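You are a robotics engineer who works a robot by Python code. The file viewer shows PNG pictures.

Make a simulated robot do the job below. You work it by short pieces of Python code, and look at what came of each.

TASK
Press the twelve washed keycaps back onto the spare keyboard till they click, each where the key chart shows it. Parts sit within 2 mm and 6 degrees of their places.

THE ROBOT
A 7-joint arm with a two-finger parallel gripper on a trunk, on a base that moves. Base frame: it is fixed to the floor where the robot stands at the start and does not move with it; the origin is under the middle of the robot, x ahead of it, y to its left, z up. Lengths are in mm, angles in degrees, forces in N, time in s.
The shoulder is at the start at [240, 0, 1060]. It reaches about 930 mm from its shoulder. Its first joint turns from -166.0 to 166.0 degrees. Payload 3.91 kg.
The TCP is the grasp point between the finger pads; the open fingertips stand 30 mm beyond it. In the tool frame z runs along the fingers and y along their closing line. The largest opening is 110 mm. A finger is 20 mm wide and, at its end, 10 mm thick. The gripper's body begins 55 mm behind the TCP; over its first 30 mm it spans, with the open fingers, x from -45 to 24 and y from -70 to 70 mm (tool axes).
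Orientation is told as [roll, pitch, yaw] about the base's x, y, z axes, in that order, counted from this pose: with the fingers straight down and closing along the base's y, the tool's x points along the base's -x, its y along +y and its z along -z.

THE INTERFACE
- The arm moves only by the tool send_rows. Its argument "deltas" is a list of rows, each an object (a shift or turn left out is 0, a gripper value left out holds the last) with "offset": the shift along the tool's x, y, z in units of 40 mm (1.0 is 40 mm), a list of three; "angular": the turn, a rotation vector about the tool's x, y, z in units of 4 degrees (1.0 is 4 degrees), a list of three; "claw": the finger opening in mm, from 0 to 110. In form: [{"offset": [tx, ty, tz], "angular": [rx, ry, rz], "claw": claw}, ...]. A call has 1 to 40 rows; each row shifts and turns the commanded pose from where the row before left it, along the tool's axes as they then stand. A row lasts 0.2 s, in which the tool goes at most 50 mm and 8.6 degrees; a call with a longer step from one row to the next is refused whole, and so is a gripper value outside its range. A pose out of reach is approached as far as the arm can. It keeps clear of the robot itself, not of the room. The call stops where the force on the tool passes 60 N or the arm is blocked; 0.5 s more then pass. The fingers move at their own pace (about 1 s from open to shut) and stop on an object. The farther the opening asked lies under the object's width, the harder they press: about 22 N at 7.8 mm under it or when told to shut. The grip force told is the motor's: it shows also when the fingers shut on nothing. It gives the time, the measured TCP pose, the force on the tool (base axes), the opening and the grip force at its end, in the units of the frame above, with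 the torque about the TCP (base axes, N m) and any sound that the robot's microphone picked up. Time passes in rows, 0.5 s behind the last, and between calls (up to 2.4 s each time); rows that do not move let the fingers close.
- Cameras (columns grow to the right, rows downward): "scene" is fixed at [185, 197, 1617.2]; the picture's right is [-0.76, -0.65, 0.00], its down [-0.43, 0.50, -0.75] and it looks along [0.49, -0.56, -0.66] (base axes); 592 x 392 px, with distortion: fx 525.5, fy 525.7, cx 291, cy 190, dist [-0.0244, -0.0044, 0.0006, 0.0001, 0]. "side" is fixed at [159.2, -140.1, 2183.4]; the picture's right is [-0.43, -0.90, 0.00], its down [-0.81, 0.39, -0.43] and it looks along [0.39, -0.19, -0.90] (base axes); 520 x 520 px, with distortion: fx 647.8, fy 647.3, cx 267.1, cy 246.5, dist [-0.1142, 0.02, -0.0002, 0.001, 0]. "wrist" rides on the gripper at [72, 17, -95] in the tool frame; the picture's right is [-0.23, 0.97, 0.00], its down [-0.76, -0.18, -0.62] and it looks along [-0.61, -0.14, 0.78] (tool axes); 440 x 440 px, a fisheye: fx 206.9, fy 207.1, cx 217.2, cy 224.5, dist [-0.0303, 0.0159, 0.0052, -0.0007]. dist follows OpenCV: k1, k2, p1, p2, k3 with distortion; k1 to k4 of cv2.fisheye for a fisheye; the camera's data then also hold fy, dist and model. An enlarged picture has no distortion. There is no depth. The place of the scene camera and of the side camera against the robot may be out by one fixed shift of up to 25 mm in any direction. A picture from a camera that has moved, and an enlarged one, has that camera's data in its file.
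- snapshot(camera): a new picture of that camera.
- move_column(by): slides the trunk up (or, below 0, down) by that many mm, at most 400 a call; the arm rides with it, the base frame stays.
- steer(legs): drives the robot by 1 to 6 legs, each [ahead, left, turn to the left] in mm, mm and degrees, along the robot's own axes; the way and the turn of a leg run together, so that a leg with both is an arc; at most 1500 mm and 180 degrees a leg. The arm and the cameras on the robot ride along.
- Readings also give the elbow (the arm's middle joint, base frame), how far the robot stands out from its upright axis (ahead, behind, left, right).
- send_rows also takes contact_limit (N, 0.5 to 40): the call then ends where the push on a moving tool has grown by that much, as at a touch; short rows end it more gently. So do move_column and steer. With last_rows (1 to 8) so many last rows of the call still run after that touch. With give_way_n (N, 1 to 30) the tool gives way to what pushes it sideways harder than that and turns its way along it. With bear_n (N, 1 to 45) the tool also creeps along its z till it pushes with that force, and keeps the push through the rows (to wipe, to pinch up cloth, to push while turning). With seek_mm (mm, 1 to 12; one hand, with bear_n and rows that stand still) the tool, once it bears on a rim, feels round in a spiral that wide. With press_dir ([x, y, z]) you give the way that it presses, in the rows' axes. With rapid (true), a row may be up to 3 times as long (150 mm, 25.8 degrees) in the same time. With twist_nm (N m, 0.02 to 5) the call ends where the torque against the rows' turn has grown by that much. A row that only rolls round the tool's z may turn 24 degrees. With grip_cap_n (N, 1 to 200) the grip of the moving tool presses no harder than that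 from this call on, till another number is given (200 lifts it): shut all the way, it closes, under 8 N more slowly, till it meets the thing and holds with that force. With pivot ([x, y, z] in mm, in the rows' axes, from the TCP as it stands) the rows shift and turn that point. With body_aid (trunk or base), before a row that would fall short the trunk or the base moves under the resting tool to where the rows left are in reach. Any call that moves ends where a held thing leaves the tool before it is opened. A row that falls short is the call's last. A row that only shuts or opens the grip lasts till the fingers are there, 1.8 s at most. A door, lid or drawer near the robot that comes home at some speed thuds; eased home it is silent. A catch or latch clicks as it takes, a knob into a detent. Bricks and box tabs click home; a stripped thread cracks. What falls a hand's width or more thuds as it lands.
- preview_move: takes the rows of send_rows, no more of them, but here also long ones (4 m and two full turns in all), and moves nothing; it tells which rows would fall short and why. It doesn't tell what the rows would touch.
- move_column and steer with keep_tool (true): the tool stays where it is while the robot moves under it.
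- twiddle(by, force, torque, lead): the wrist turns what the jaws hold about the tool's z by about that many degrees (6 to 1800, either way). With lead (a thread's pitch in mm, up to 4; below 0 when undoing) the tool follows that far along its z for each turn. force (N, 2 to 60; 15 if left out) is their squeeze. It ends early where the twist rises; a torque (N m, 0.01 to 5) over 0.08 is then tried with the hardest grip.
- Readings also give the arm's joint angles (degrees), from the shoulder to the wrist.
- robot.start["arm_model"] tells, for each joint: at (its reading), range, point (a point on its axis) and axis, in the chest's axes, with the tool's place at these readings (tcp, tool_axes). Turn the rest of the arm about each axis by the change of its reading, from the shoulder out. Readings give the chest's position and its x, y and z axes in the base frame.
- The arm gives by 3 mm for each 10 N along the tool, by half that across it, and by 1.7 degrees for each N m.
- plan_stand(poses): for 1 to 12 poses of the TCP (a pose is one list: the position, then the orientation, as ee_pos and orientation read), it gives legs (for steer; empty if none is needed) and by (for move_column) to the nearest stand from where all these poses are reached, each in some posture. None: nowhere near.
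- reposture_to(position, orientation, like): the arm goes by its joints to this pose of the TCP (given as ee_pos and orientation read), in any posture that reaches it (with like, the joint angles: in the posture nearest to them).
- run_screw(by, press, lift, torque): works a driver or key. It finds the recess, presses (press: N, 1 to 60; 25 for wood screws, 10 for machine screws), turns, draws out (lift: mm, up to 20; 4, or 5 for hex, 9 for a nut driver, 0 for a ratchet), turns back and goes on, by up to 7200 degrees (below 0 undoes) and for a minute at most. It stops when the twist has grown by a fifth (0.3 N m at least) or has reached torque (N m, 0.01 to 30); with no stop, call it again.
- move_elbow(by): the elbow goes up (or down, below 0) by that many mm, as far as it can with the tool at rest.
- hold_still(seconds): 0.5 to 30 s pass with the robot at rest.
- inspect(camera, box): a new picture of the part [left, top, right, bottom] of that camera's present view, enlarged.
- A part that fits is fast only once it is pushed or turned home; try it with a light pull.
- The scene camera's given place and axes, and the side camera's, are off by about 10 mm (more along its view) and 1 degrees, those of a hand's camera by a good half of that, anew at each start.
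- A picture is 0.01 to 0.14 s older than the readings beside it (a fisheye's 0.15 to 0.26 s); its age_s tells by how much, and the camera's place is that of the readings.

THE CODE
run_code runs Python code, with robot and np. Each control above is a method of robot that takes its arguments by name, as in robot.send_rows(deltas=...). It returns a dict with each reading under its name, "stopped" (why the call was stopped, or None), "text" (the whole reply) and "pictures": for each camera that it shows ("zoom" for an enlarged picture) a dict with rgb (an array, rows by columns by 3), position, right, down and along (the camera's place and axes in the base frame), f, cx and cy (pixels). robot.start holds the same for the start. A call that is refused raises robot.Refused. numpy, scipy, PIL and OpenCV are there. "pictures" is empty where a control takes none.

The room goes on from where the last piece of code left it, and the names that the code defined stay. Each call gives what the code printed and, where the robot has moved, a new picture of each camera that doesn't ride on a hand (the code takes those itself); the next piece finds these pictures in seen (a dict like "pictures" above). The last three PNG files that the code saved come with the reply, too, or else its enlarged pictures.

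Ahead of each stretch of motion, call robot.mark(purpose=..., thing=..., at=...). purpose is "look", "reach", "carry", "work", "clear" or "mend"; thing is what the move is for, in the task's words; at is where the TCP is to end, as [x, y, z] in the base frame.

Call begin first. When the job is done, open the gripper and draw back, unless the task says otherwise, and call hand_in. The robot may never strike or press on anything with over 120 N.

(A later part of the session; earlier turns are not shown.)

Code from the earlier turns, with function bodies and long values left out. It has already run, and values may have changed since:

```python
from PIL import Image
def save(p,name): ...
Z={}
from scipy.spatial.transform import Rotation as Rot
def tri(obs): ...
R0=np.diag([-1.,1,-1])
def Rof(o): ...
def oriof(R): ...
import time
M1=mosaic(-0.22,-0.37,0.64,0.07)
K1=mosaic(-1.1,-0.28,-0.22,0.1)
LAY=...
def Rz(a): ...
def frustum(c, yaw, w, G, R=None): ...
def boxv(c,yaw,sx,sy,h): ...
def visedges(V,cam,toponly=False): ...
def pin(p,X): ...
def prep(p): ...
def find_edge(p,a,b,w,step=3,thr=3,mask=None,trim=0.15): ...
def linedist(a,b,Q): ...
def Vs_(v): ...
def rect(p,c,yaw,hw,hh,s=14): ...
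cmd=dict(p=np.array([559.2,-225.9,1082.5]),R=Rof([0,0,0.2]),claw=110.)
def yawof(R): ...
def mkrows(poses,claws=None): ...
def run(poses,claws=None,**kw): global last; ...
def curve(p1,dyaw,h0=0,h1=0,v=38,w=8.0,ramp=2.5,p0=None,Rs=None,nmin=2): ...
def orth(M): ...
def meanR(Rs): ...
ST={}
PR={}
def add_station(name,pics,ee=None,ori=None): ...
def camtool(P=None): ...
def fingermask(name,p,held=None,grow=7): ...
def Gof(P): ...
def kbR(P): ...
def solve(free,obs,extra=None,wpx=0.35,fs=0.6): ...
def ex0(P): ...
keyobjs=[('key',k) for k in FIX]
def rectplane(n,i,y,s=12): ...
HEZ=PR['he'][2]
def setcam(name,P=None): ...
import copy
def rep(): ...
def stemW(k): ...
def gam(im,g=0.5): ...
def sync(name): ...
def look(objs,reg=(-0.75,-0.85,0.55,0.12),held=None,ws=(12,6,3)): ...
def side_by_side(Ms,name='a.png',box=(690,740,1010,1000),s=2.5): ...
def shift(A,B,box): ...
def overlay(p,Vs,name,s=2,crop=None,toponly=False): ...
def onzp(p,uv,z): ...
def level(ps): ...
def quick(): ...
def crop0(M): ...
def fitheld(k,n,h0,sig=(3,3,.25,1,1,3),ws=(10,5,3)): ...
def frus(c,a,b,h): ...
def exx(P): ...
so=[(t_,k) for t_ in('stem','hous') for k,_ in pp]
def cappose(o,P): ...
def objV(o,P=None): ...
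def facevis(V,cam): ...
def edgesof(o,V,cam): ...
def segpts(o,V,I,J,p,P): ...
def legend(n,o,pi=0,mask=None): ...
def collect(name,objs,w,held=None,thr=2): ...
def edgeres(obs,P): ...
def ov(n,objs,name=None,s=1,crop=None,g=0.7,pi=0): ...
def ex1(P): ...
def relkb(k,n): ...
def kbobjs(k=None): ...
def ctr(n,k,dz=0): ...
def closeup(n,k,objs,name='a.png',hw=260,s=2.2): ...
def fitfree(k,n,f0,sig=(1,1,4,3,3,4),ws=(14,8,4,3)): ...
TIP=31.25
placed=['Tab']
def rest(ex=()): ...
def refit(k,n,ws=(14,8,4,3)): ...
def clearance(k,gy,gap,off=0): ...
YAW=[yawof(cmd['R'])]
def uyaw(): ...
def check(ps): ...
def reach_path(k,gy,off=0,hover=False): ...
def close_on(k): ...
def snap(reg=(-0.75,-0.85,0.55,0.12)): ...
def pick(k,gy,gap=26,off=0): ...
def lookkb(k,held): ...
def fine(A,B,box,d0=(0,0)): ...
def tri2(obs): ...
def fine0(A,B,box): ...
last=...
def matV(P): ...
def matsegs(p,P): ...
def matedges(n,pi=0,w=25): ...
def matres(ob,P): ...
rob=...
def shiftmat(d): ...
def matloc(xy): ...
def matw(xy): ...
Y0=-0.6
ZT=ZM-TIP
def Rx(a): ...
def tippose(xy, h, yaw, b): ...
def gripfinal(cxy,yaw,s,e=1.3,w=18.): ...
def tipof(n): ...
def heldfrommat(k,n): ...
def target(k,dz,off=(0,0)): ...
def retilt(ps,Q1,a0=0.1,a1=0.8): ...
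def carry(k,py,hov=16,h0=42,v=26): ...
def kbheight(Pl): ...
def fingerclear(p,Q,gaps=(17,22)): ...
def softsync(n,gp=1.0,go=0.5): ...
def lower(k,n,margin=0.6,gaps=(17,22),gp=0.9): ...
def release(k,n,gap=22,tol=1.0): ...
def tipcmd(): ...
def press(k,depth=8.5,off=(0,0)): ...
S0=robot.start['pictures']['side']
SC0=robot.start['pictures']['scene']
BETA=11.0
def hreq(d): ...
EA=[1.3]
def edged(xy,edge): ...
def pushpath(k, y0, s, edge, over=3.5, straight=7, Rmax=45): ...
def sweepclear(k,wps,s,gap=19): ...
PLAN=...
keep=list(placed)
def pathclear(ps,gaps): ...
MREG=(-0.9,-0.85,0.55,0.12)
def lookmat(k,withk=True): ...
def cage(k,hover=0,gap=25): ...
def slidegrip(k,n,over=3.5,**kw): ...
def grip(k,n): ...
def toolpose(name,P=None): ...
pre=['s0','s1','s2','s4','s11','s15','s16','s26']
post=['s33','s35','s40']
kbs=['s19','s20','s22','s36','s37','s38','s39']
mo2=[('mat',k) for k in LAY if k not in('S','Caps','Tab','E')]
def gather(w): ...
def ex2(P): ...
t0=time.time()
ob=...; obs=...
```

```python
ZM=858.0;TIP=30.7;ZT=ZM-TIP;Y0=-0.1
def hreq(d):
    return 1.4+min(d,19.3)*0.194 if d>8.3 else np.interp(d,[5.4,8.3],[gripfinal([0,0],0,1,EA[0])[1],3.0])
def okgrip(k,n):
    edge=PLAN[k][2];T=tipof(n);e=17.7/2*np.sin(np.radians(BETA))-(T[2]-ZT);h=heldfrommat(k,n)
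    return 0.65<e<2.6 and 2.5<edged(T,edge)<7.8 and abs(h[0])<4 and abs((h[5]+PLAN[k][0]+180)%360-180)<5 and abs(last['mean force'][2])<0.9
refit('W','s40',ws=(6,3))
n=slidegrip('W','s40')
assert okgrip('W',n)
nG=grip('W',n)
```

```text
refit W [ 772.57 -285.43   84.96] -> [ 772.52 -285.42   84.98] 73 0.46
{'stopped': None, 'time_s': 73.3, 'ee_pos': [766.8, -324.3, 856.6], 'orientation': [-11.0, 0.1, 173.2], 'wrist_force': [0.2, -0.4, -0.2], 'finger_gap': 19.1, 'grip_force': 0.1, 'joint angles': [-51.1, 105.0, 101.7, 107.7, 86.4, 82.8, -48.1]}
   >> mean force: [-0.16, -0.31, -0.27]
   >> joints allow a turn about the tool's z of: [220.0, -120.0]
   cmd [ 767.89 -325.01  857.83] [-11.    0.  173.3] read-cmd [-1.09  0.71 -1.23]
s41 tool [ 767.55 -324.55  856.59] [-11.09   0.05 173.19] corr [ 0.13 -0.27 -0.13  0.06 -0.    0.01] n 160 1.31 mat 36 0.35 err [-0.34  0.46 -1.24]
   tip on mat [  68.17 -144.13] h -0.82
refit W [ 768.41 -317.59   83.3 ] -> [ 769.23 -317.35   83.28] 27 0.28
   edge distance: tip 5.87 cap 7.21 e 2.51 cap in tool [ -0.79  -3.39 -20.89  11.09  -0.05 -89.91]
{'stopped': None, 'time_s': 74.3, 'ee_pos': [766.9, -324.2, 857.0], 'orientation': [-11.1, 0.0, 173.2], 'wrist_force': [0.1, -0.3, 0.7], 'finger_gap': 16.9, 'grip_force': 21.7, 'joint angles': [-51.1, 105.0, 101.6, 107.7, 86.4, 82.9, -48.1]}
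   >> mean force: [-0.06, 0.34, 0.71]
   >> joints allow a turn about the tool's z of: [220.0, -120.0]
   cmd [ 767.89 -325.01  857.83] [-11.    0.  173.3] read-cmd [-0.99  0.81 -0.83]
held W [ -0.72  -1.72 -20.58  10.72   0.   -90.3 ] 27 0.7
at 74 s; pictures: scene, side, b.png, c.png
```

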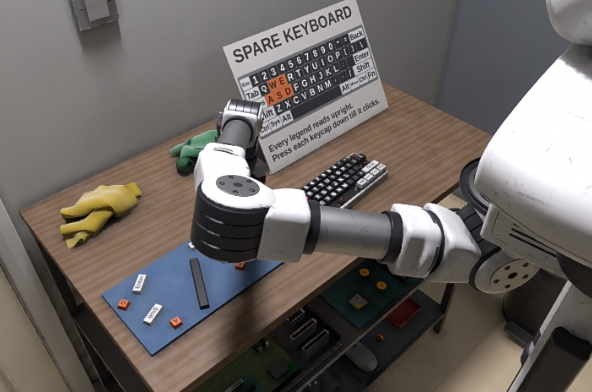

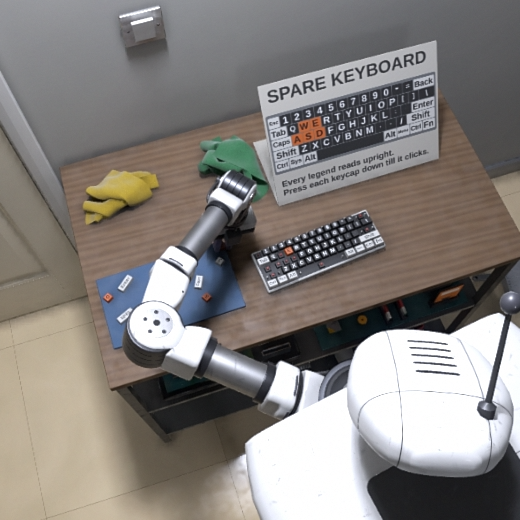

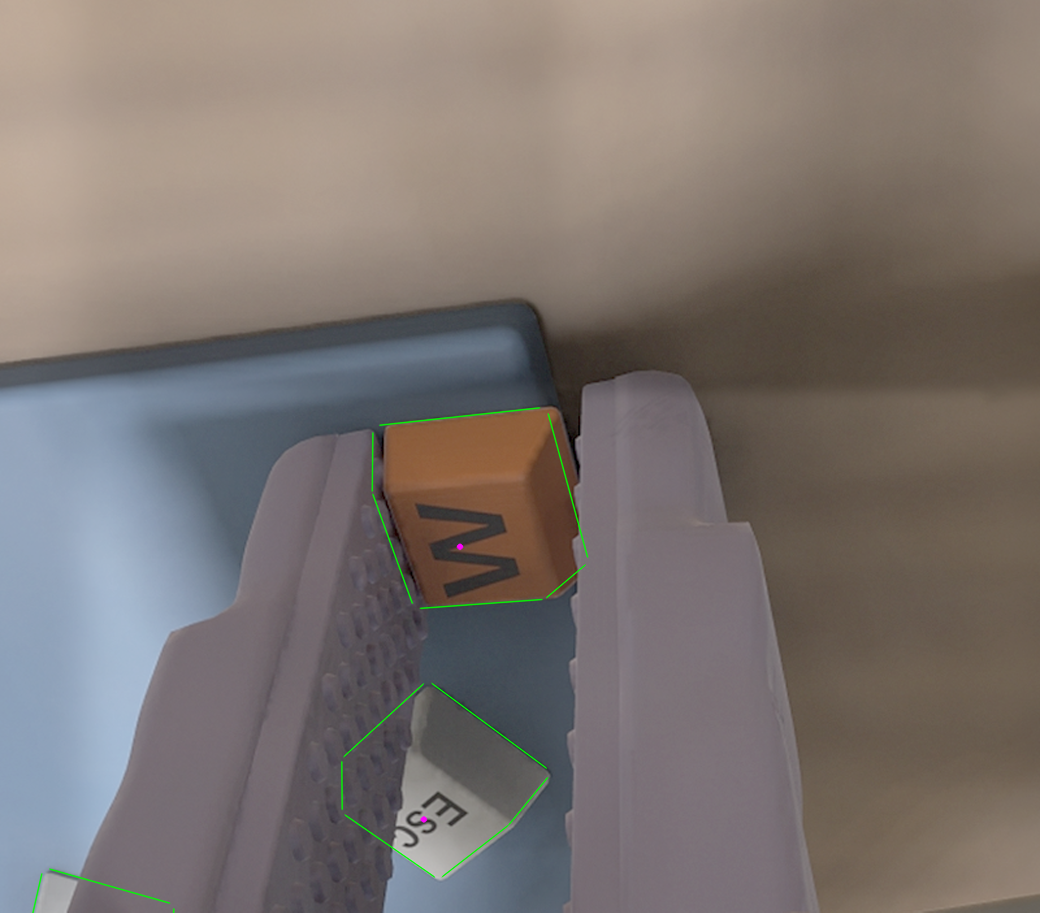

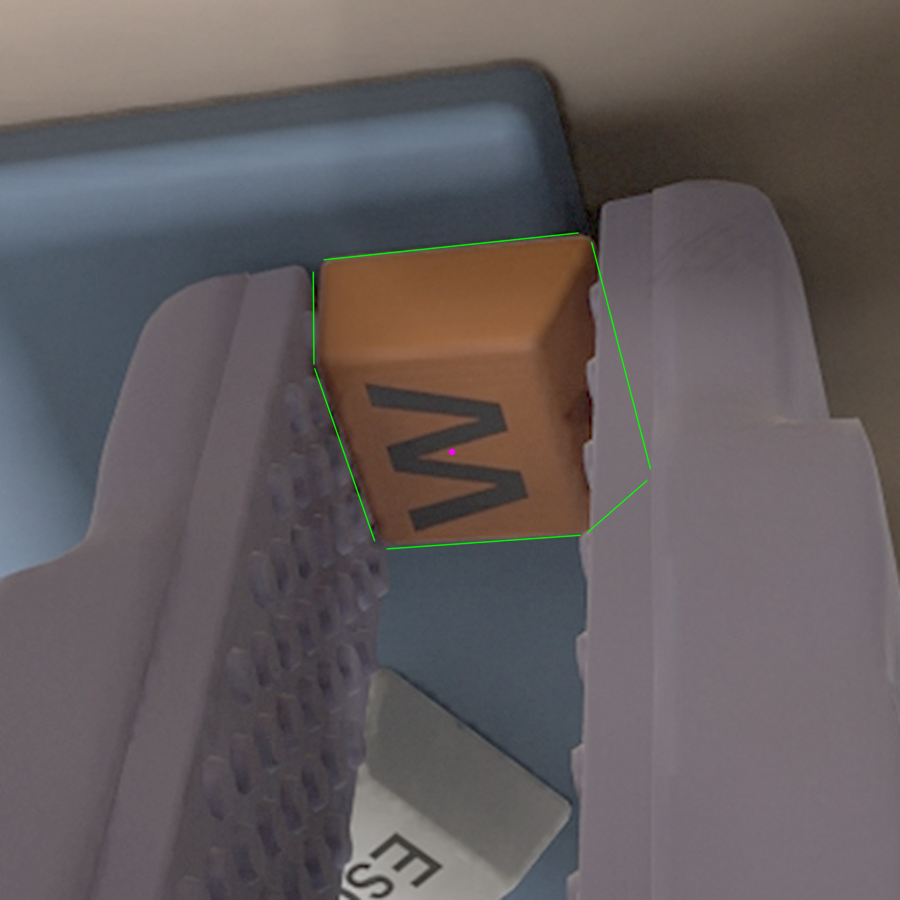

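```python
def objres(n,objs,w=4):
    obs=collect(n,objs,w)
    for o,e in zip(obs,edgeres(obs,PR)):print('   ',o[2],'legend' if o[3] is None else len(e),np.round(e[:2]/.6,2) if o[3] is None else np.median(np.abs(e)).round(2))
def refit(k,n,ws=(6,3)):
    c0=PR['c_'+k].copy();pri=lambda P:(P['c_'+k]-c0)/[3,3,4]
    obs=[o for o in collect(n,[('mat',k)],3) if o[3] is None]
    L=legend(n,('mat',k),0,fingermask(n,ST[n]['pics'][0],grow=0))
    if L is not None:solve(['c_'+k],[(n,0,('mat',k),None,None,L[0])],pri);ws=[min(w,5) for w in ws]
    for w in ws:
        obs=collect(n,[('mat',k)],w)
        if L is not None and not any(o[3] is None for o in obs):obs.append((n,0,('mat',k),None,None,L[0]))
        if not obs:print(k,'not seen');return
        solve(['c_'+k],obs,pri)
    e=np.concatenate(edgeres(obs,PR));print('refit',k,c0,'->',PR['c_'+k],len(e),np.median(np.abs(e)).round(2),'legend' if L is not None else 'NO legend')
objres('s41',rest(('W',)))
PR['c_W'][1]-=0.9;refit('W','s41');print(heldfrommat('W','s41'));objres('s41',[('mat','W')])
# free-depth fits, compared between views of known depth and the grip
def freez(k,n,h):
    keep=PR.get('h_'+k);fitheld(k,n,np.array(h),sig=(3,3,5,.05,.05,2),ws=(4,3,3));d=PR['h_'+k]-h;print('     ',n,'dz',d[2].round(2),legend(n,('held',k,n)))
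    if keep is not None:PR['h_'+k]=keep
    return d[2]
freez('W','s41',heldfrommat('W','s41'));cW=PR['c_W'].copy()
PR['c_W']=np.array([772.52,-285.42,84.98]);freez('W','s40',heldfrommat('W','s40'));PR['c_W']=cW
freez('W',nG,PR['h_W'].copy())
PR['c_E']=np.array([627.76,-277.17,-6.72]);refit('E','s33');hE=heldfrommat('E','s33');freez('E','s33',hE);freez('E','s35',hE+[0,2.1,.4,-.7,-hE[4],0])
```

```text
('mat', 'Esc') 24 1.46
    ('mat', 'Back') legend [ 0.23 -0.2 ]
    ('mat', 'Back') 84 0.97
    ('mat', 'Space') 27 1.99
refit W [ 769.23 -318.25   83.28] -> [ 769.08 -318.41   83.35] 50 0.21 legend
[ -0.77  -2.33 -20.68  11.09  -0.05 -89.85]
    ('mat', 'W') 26 0.22
held W [ -0.56  -2.3  -21.09  11.09  -0.05 -89.86] 30 0.07
      s41 dz -0.41 (array([1011.89,  921.61]), array([ 0.18,  0.35,  8.06, 10.75]))
held W [  2.32  -1.02 -26.38  10.95   0.32 -90.23] 77 0.37
      s40 dz -0.43 (array([1030.23,  915.58]), array([ 0.18,  0.32,  8.06, 10.81]))
held W [ -0.07  -1.65 -21.71  10.72   0.   -90.81] 25 0.17
      s42 dz -1.13 (array([458.28, 734.86]), array([ 0.43,  0.29,  8.06, 10.75]))
refit E [ 627.76 -277.17   -6.72] -> [ 627.1 -277.3   -7. ] 62 0.34 legend
held E [ -0.61  -3.76 -22.56  11.47  -0.34 -90.05] 68 0.44
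      s33 dz -0.19 (array([1001.13,  915.25]), array([0.12, 0.1 , 8.06, 6.5 ]))
held E [ -0.44  -1.68 -21.46  10.77  -0.   -89.32] 28 0.16
      s35 dz 0.5 (array([1019.61,  918.08]), array([-0.19,  0.13,  8.19,  6.56]))
at 74 s; pictures: none, as the robot has not moved
```

```python
h=PR['h_W'].copy();h[2]=-21.1;fitheld('W',nG,h,sig=(3,.5,.02,.3,.1,1.5),ws=(5,3))
cmd['p'][2]-=0.4
n=carry('W',87,hov=16.5)
```

```text
held W [ -0.42  -1.7  -21.1   10.73   0.   -90.66] 26 0.37
{'stopped': None, 'time_s': 78.1, 'ee_pos': [677.6, -427.3, 885.6], 'orientation': [-10.7, 0.0, 87.8], 'wrist_force': [-0.9, 0.8, 0.2], 'finger_gap': 16.9, 'grip_force': 22.0, 'joint angles': [-54.1, 105.0, 92.2, 130.2, 90.4, 75.9, 15.2]}
   >> mean force: [0.34, -0.05, -0.44]
   >> joints allow a turn about the tool's z of: [150.0, -180.0]
   cmd [ 679.89 -426.57  886.81] [-10.73  -0.    87.72] read-cmd [-2.29 -0.73 -1.21]
s43 tool [ 678.58 -426.64  886.82] [-10.81  -0.05  87.76] corr [ 0.49  0.11  0.84 -0.01  0.   -0.02] legends 19 med 0.17 err [-1.31 -0.07  0.01]
held W [ -0.48  -1.65 -21.1   10.72   0.01 -90.56] 26 0.28
REL [-1.32 -0.17 16.5 ] [ 0.05 -0.09  0.14]
at 78 s; pictures: scene, side, a.png
```

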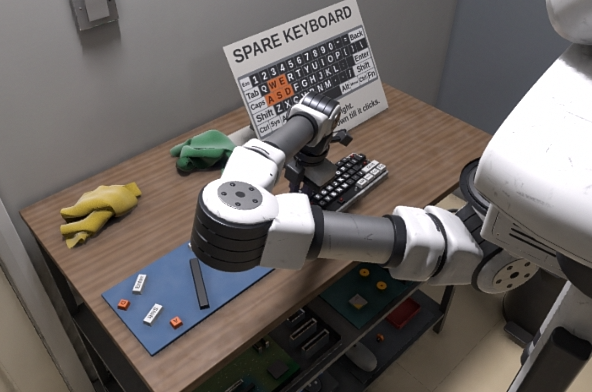

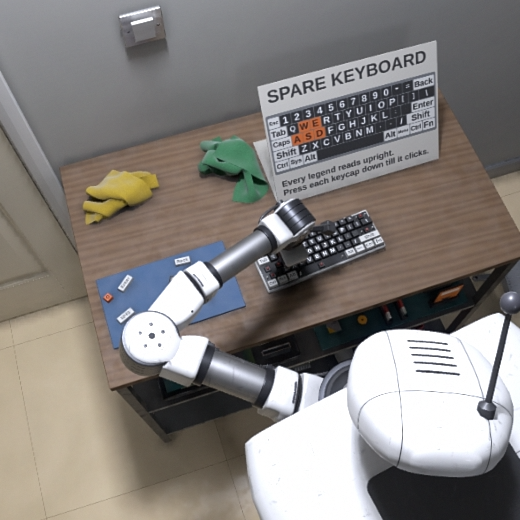

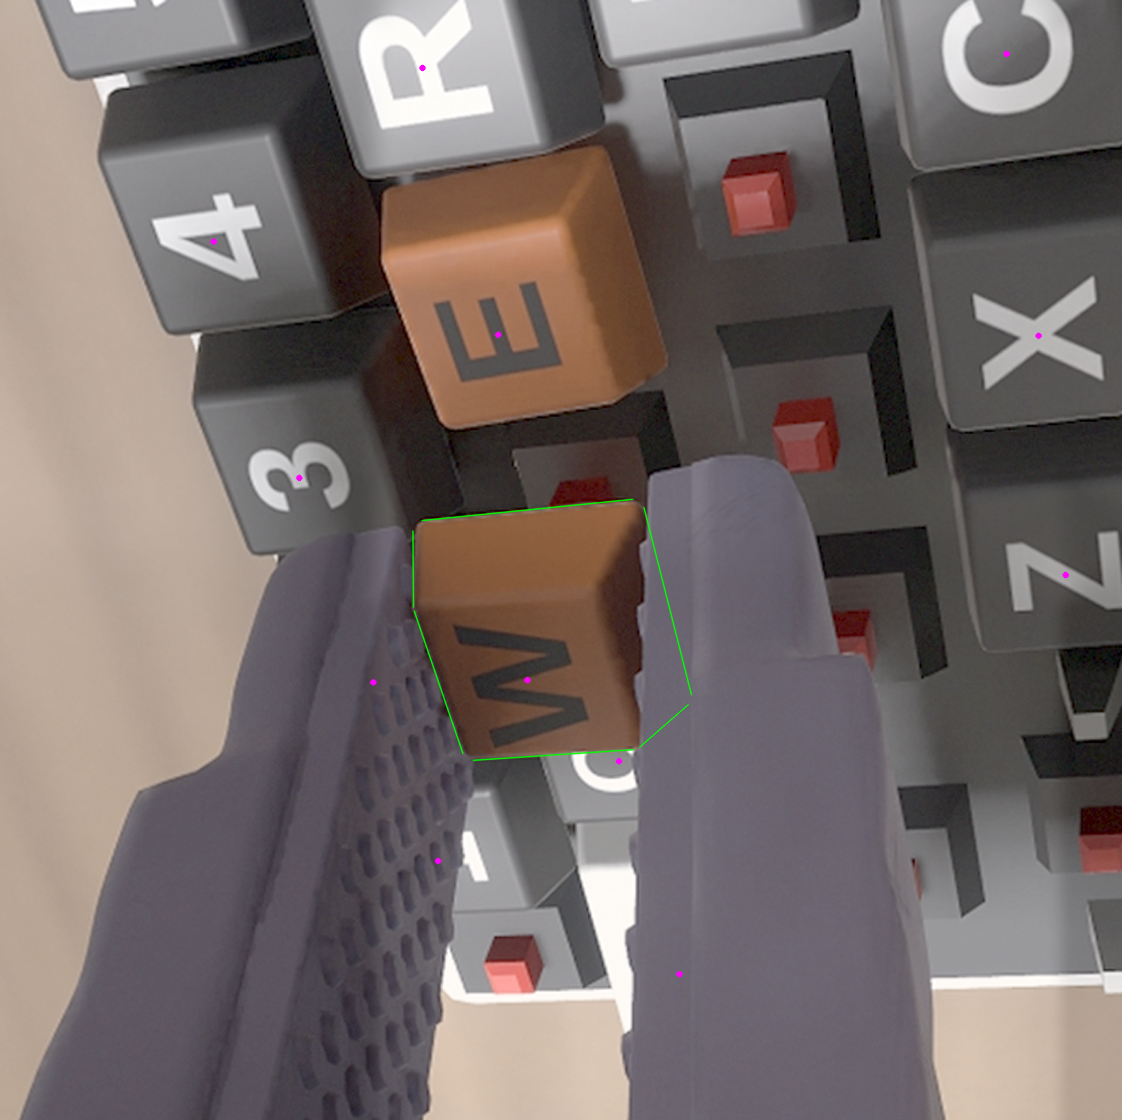

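```python
def seated(k):
    f=PR['f_'+k];return abs(f[0])<.8 and abs(f[1])<.8 and -0.5<f[2]<2.4 and np.abs(f[3:5]).max()<5 and abs(f[5])<5
print('E seat',legend(n,('key','E'))[1])
n=lower('W',n,gp=.7);n=release('W',n)
assert seated('W')
save(np.array(Image.open('a.png')),'b.png')
softsync(n,.5,.3);n=press('W')
```

```text
E seat [-0.01 -0.15  8.31  6.88]
release height 9.624270784832058
{'stopped': None, 'time_s': 79.5, 'ee_pos': [680.1, -427.3, 880.2], 'orientation': [-10.7, -0.1, 87.2], 'wrist_force': [0.0, -0.7, 0.1], 'finger_gap': 16.9, 'grip_force': 22.0, 'joint angles': [-53.8, 104.5, 93.2, 130.0, 91.4, 75.4, 15.5]}
   >> mean force: [-0.03, -0.28, 0.09]
   >> joints allow a turn about the tool's z of: [150.0, -190.0]
   cmd [ 679.95 -426.51  879.95] [-10.72  -0.01  87.62] read-cmd [ 0.15 -0.79  0.25]
s44 tool [ 680.11 -426.94  879.93] [-10.73  -0.11  87.3 ] corr [-0.8   0.33  0.09 -0.01  0.01  0.04] legends 17 med 0.25 err [ 0.16 -0.43 -0.02]
held W [ -0.44  -1.63 -21.1   10.73   0.01 -90.83] 26 0.1
REL [ 0.16 -0.38  9.6 ] [ 0.11  0.01 -0.59]
{'stopped': None, 'time_s': 80.7, 'ee_pos': [680.1, -427.3, 880.1], 'orientation': [-10.7, -0.1, 87.2], 'wrist_force': [0.5, 0.4, 0.3], 'finger_gap': 22.3, 'grip_force': 0.1, 'joint angles': [-53.8, 104.5, 93.2, 130.0, 91.4, 75.4, 15.5]}
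   >> mean force: [-0.2, 0.1, 0.15]
   >> joints allow a turn about the tool's z of: [150.0, -190.0]
   cmd [ 679.95 -426.51  879.95] [-10.72  -0.01  87.62] read-cmd [ 0.15 -0.79  0.15]
s45 tool [ 680.12 -426.9   880.11] [-10.73  -0.11  87.3 ] corr [-0.84  0.37  0.31 -0.02  0.01  0.05] legends 17 med 0.25 err [ 0.17 -0.39  0.16]
free W [-0.07  0.09  1.04 -0.92  0.09  1.05] 47 0.14
{'stopped': None, 'time_s': 83.2, 'ee_pos': [684.4, -428.0, 880.9], 'orientation': [0.1, -0.1, 86.8], 'wrist_force': [-0.3, 1.4, 19.7], 'finger_gap': 0.0, 'grip_force': 17.6, 'joint angles': [-50.5, 103.1, 93.5, 121.8, 80.5, 80.3, 23.3]}
   >> joints allow a turn about the tool's z of: [150.0, -200.0]
   >> heard: snap
   cmd [ 685.37 -427.21  872.1 ] [ 0.    0.   87.06] read-cmd [-0.97 -0.79  8.8 ]
s46 tool [ 685.2  -427.3   880.61] [-0.07 -0.05 86.87] corr [ 0.45  0.51 -0.54 -0.04 -0.07  0.07] legends 19 med 0.27 err [-0.17 -0.09  8.51]
tip rel [-0.13 -0.07  0.01]
PLACED ['Tab', 'E', 'W']
at 83 s; pictures: scene, side, b.png, a.png
```

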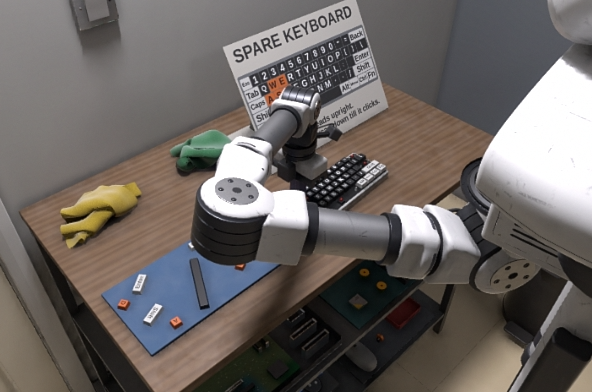

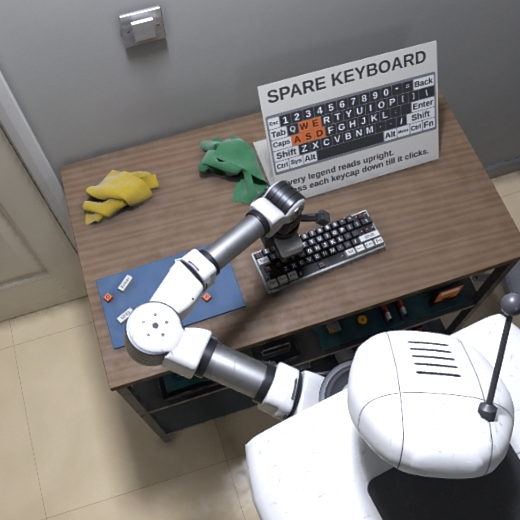

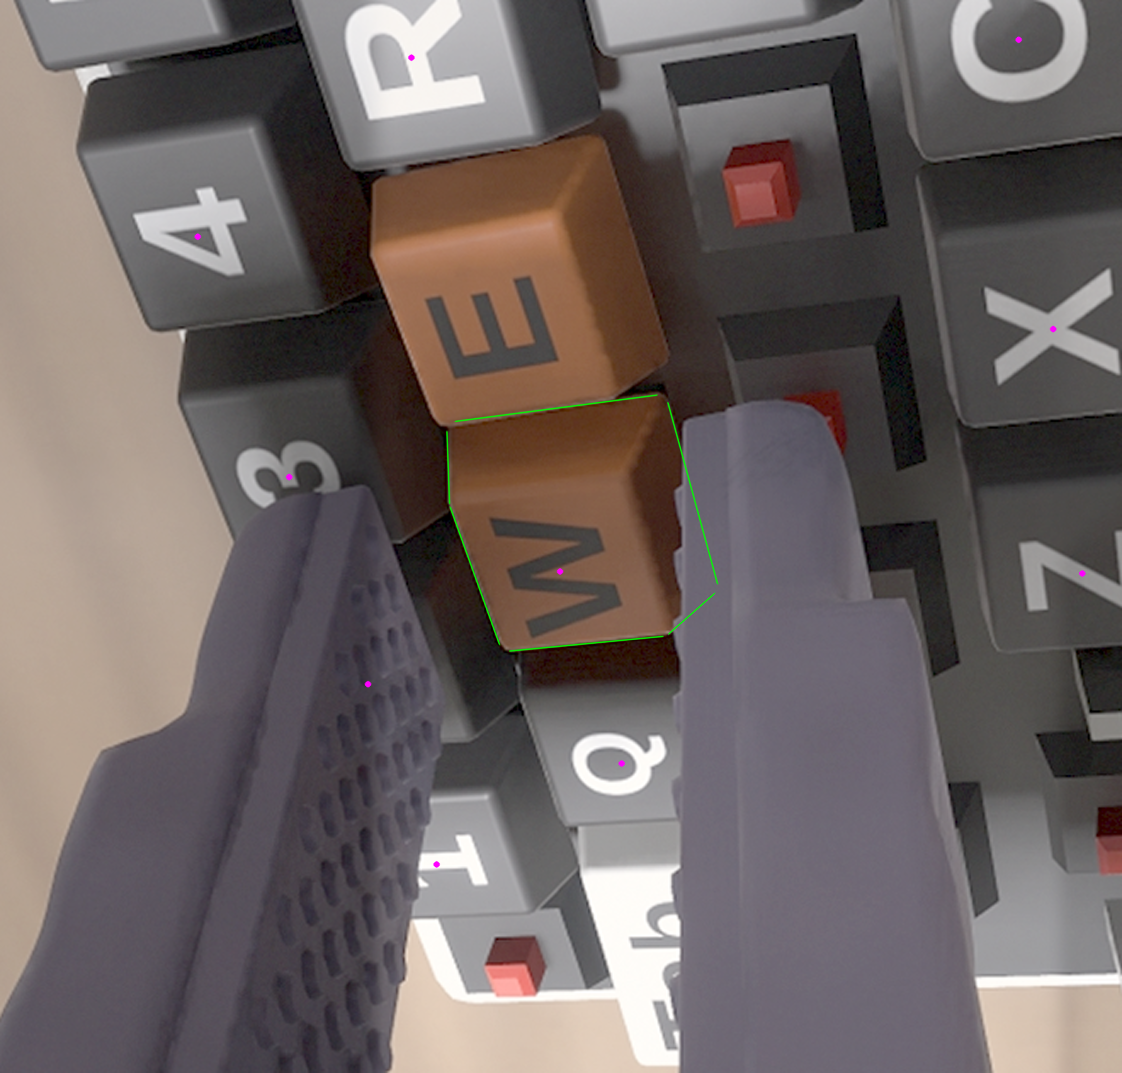

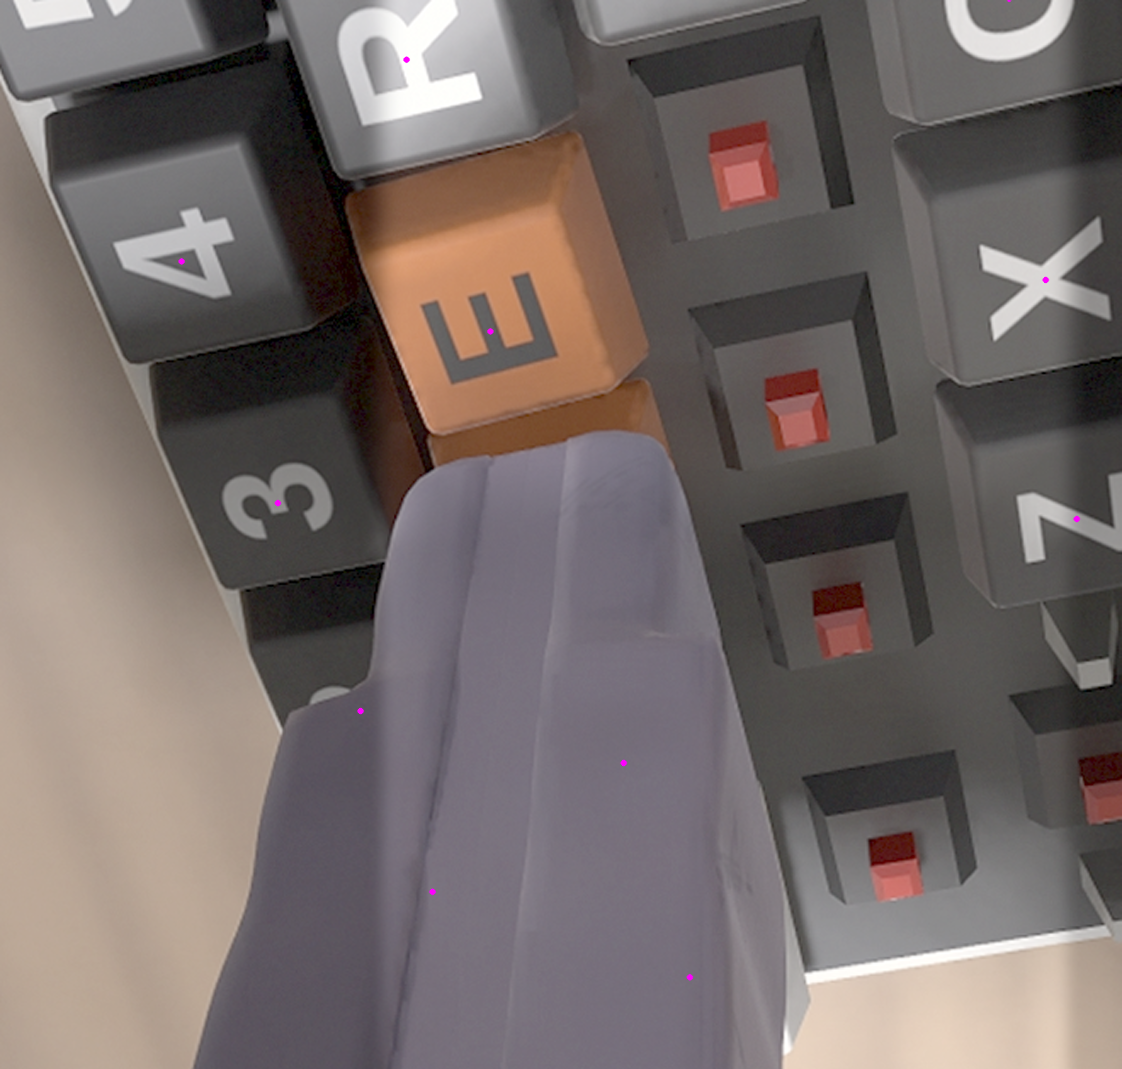

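```python
for x in('s43','s45','s46'):fitfree('E',x,[0,0,0,0,0,2],sig=(1,1,.5,1,1,6),ws=(10,6,3))
def straight(n,ks,hw=30,hh=14,s=14):
    setcam(n);return rect(ST[n]['pics'][0],np.mean([stemW(k) for k in ks],0),PR['kb'][3],hw,hh,s)
im=gam(straight('s45',['E']),.7);im[:,::70]=[0,255,0];im[::70]=[0,255,0];save(im,'a.png')
```

```text
free E [-0.04 -0.1  -0.02  0.05  0.05  3.05] 51 0.1
free E [-0.01 -0.1  -0.02  0.06  0.11  3.02] 52 0.14
free E [ 0.04 -0.12  0.01  0.04 -0.04  2.99] 52 0.11
at 83 s; pictures: a.png
```

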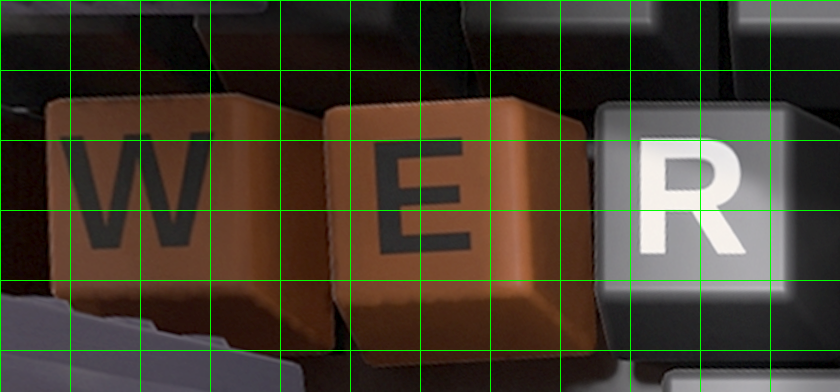

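```python
def cage(k,hover=0,gap=25):
    dl,s,edge,py=PLAN[k];c=PR['c_'+k];gy=c[2]+dl
    y0=uyaw();Q0=Rof([0,0,y0]);p0=np.r_[cmd['p'][:2],PR['kb'][2]+TIP+4]
    g,Q=tippose(c,6.2,gy,s*BETA)
    cv=retilt(curve(g+[0,0,hover or 11],gy-y0,24,34,v=34,p0=p0,Rs=Q0,ramp=2),Q,.15,.8)
    ps=[(p0-[0,0,5],Q0),(p0,Q0)]+cv+([cv[-1]]*2 if hover else [(g+[0,0,z],Q) for z in(6.5,2.5,0,0,0)])
    print('keyboard clearance',pathclear(cv,(0,gap)),len(ps));assert pathclear(cv,(0,gap))>3;check(ps)
    robot.mark(purpose='reach',thing=k+' keycap',at=g.tolist())
    r=run(ps,[None]*3+[gap]*(len(ps)-3));YAW[0]=gy;assert r['stopped'] is None
    n=lookmat(k);refit(k,n,ws=(6,3));print('   cap in tool',heldfrommat(k,n));ov(n,rest(),'a.png',s=.6,g=.6);return n
n=cage('Caps')
```

```text
keyboard clearance 9.154774034931192 18
{'stopped': None, 'time_s': 86.9, 'ee_pos': [708.1, -240.5, 863.7], 'orientation': [-11.1, 0.0, 148.8], 'wrist_force': [0.8, -0.8, -0.3], 'finger_gap': 25.0, 'grip_force': 0.1, 'joint angles': [-70.5, 107.4, 99.1, 121.4, 90.3, 77.0, -19.4]}
   >> mean force: [0.26, -0.1, -0.09]
   >> joints allow a turn about the tool's z of: [190.0, -150.0]
   cmd [ 707.31 -241.06  863.62] [-11.     0.   148.82] read-cmd [0.79 0.56 0.08]
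s47 tool [ 707.8  -240.63  863.86] [-11.22  -0.07 149.01] corr [ 0.3  -0.24 -0.34  0.09  0.    0.25] n 469 0.99 mat 61 1.35 err [0.48 0.43 0.24]
   tip on mat [  1.46 -68.21] h 6.47
refit Caps [ 710.4  -235.97   58.82] -> [ 710.33 -235.9    57.79] 87 0.25 legend
   cap in tool [  0.24   0.02 -27.64  11.22   0.07 -91.22]
at 87 s; pictures: scene, side, a.png
```

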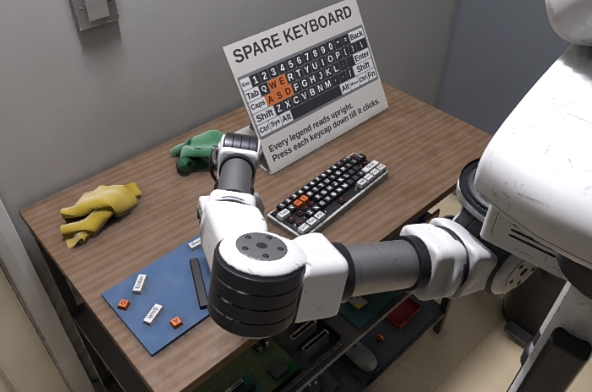

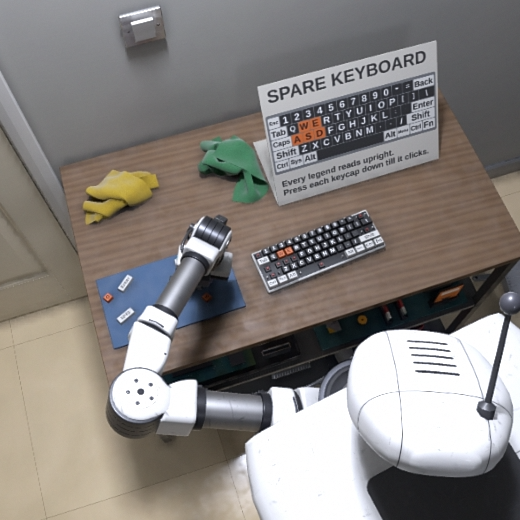

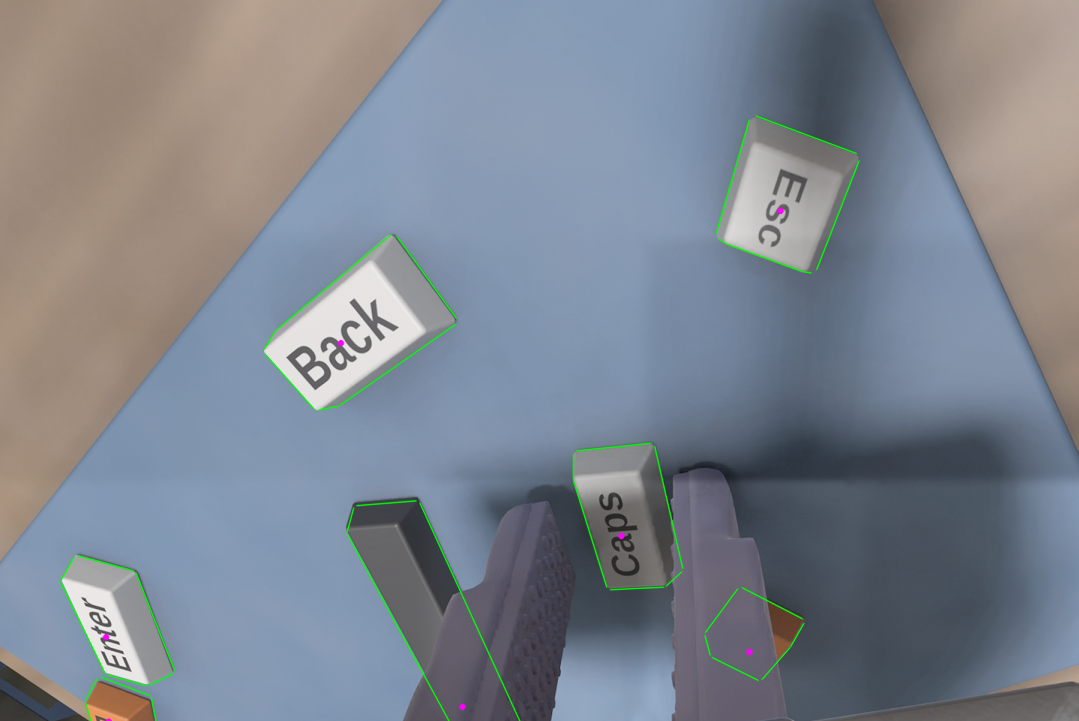

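```python
n=slidegrip('Caps',n)
assert okgrip('Caps',n)
nG=grip('Caps',n)
```

```text
{'stopped': None, 'time_s': 90.4, 'ee_pos': [696.5, -316.0, 857.8], 'orientation': [-10.9, -0.2, 173.0], 'wrist_force': [0.4, -0.2, -0.1], 'finger_gap': 19.1, 'grip_force': 0.1, 'joint angles': [-59.1, 107.9, 100.3, 121.9, 86.2, 81.0, -53.9]}
   >> mean force: [-0.09, 0.09, 0.37]
   >> joints allow a turn about the tool's z of: [220.0, -120.0]
   cmd [ 696.41 -316.61  857.83] [-11.    0.  173.3] read-cmd [ 0.09  0.61 -0.03]
s48 tool [ 696.59 -316.34  857.84] [-11.06  -0.31 173.07] corr [ 0.14 -0.74 -0.54  0.12  0.05  0.08] n 256 0.82 mat 32 0.53 err [0.19 0.28 0.01]
   tip on mat [  -3.44 -144.27] h 0.43
refit Caps [ 697.27 -309.38   83.3 ] -> [ 694.51 -309.56   83.05] 53 0.17 legend
   edge distance: tip 5.73 cap 6.23 e 1.26 cap in tool [  2.78  -2.3  -21.96  11.06   0.31 -90.02]
{'stopped': None, 'time_s': 91.4, 'ee_pos': [696.5, -316.0, 857.7], 'orientation': [-10.9, -0.2, 173.0], 'wrist_force': [-0.4, 0.4, 1.3], 'finger_gap': 16.7, 'grip_force': 22.3, 'joint angles': [-59.2, 107.9, 100.3, 121.9, 86.2, 81.0, -53.9]}
   >> mean force: [0.12, 0.35, -0.23]
   >> joints allow a turn about the tool's z of: [220.0, -120.0]
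   cmd [ 696.41 -316.61  857.83] [-11.    0.  173.3] read-cmd [ 0.09  0.61 -0.13]
held Caps [  3.26  -1.63 -21.86  10.7    0.   -89.63] 30 0.32
at 91 s; pictures: scene, side, b.png, c.png
```

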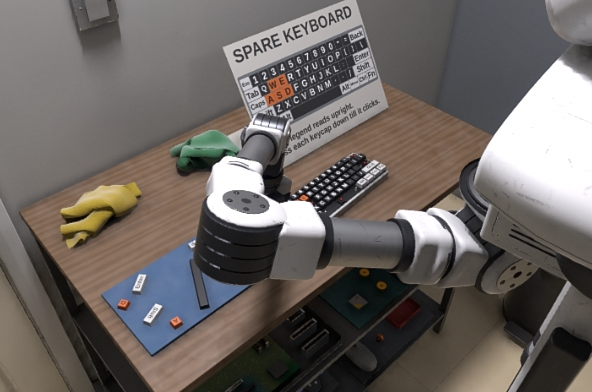

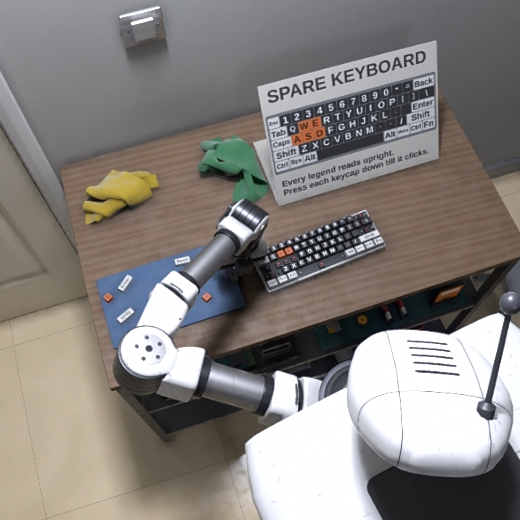

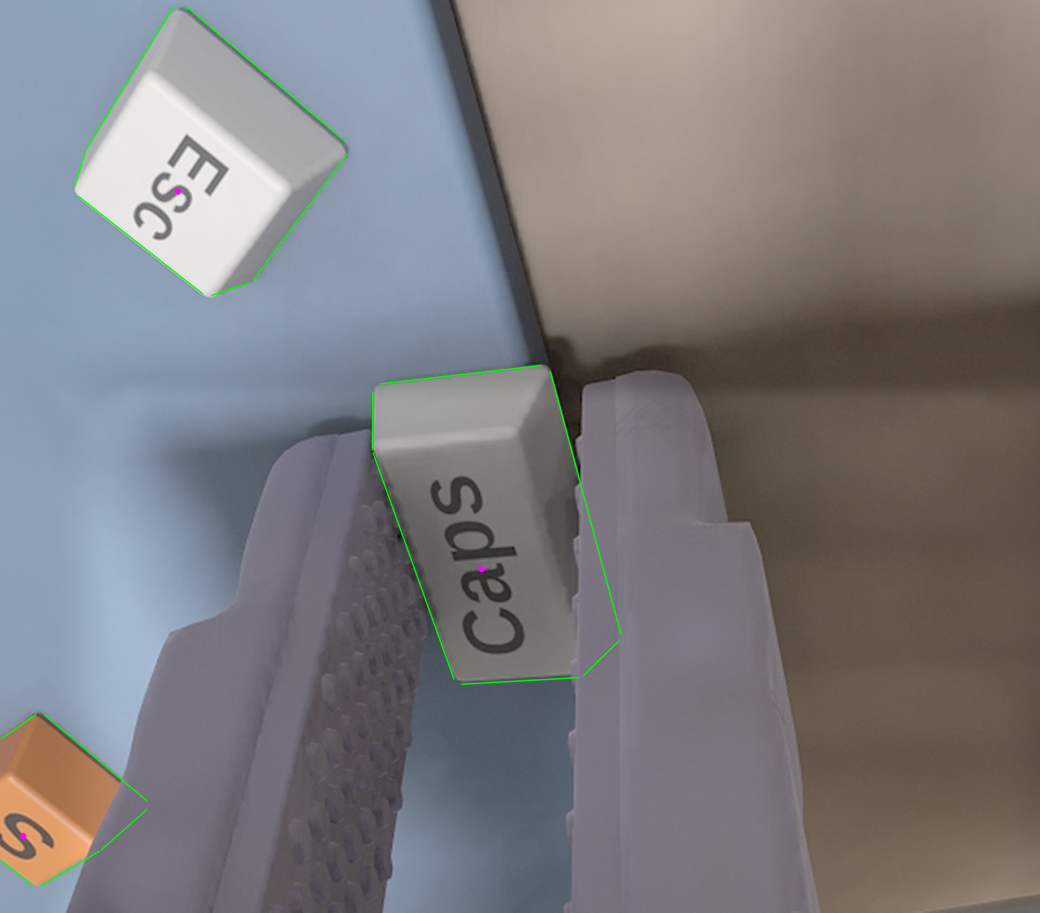

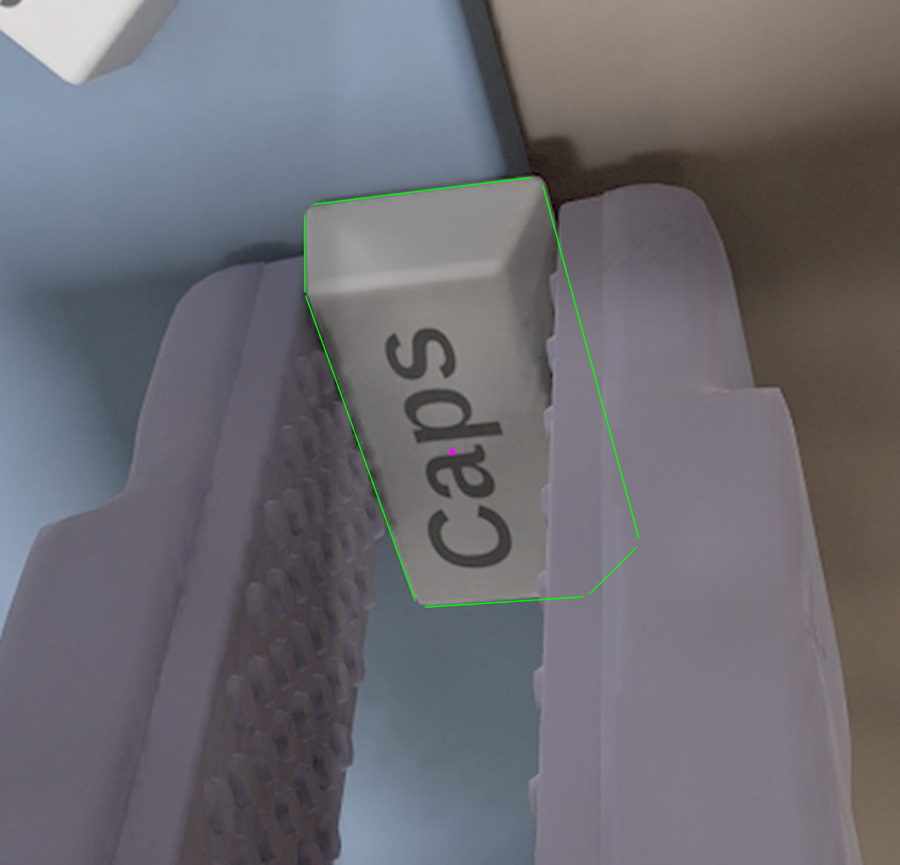

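```python
def capclear(k,ps):
    h=PR['h_'+k];Rh=Rot.from_euler('zyx',h[:2:-1],degrees=True).as_matrix();hl=9+(LAY[k][2]-1)*19.26/2;m=99
    B=np.array([[x,y,-9.4] for x in(-9,0,9) for y in np.linspace(-hl,hl,41)])@Rh.T+h[:3]
    for p,Q in ps:
        L=(B@(Q@R0).T+p-PR['kb'][:3])@kbR(PR);i=(np.abs(L[:,0])<58)&(np.abs(L[:,1])<154)
        if i.any():m=min(m,L[i,2].min())
    return m
def carry(k,py,hov=16,h0=42,v=26,h1=16):
    tg,Q=target(k,hov);y=yawof(Q);y+=360*round((py-y)/360);assert abs(y-py)<6,(y,py)
    ps=retilt(curve(tg,y-uyaw(),h0,h1,v=v,w=7.5,ramp=3),Q);ps+=[ps[-1]]*2
    cl=(pathclear(ps,(17,17)),capclear(k,ps));print('clearances',cl,len(ps));assert min(cl)>2.2
    check(ps);robot.mark(purpose='carry',thing=k+' keycap',at=(tg-[0,0,hov-9]).tolist())
    r=run(ps);YAW[0]=y
    assert r['stopped'] is None
    return lookkb(k,True)
hG=PR['h_Caps'].copy()
n=carry('Caps',87)
assert np.abs(PR['h_Caps']-hG)[:3].max()<.5
save(np.array(Image.open('a.png')),'b.png')
n=lower('Caps',n,gp=.7);n=release('Caps',n)
```

```text
clearances (np.float64(7.594088985848398), np.float64(6.5988938878956045)) 18
{'stopped': None, 'time_s': 95.1, 'ee_pos': [661.7, -388.4, 886.2], 'orientation': [-10.5, 0.1, 86.6], 'wrist_force': [-0.4, 0.2, 0.1], 'finger_gap': 16.7, 'grip_force': 22.3, 'joint angles': [-62.1, 105.2, 91.1, 134.1, 89.7, 74.7, 20.5]}
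   >> mean force: [-0.21, -0.29, -0.29]
   >> joints allow a turn about the tool's z of: [150.0, -190.0]
   cmd [ 662.51 -388.32  887.07] [-10.7   -0.    86.69] read-cmd [-0.81 -0.08 -0.87]
s50 tool [ 661.79 -388.32  887.56] [-10.55   0.1   86.56] corr [-0.34  0.24  0.1  -0.02 -0.01  0.01] legends 15 med 0.22 err [-0.72 -0.    0.48]
held Caps [  3.16  -1.56 -21.86  10.71   0.1  -89.53] 29 0.17
REL [-0.84 -0.19 16.45] [-0.2   0.16 -0.02]
release height 9.443448561250717
{'stopped': None, 'time_s': 96.5, 'ee_pos': [662.6, -387.3, 880.4], 'orientation': [-10.6, 0.1, 86.6], 'wrist_force': [0.8, -0.1, -0.6], 'finger_gap': 16.7, 'grip_force': 21.7, 'joint angles': [-62.1, 104.8, 92.2, 134.2, 90.8, 74.2, 20.3]}
   >> mean force: [-0.02, 0.2, -0.27]
   >> joints allow a turn about the tool's z of: [150.0, -190.0]
   cmd [ 662.58 -388.25  880.53] [-10.71  -0.1   86.58] read-cmd [ 0.02  0.95 -0.13]
s51 tool [ 661.88 -387.09  880.59] [-10.63   0.07  86.62] corr [-1.33 -0.18 -0.22 -0.02  0.01  0.  ] legends 15 med 0.27 err [-0.69  1.16  0.06]
held Caps [  3.17  -1.56 -21.87  10.7    0.19 -89.56] 29 0.21
REL [-0.78  1.08  9.48] [-0.25  0.08 -0.  ]
Traceback (most recent call last):
  File "code63", line 21, in <module>
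    n=lower('Caps',n,gp=.7);n=release('Caps',n)
                              ~~~~~~~^^^^^^^^^^
  File "code51", line 25, in release
    rel=relkb(k,n);assert np.abs(rel[0][:2]).max()<tol,rel
                          ^^^^^^^^^^^^^^^^^^^^^^^^^^^^
AssertionError: (array([-0.78,  1.08,  9.48]), array([-0.25,  0.08, -0.  ]))
at 97 s; pictures: scene, side, b.png, a.png
```

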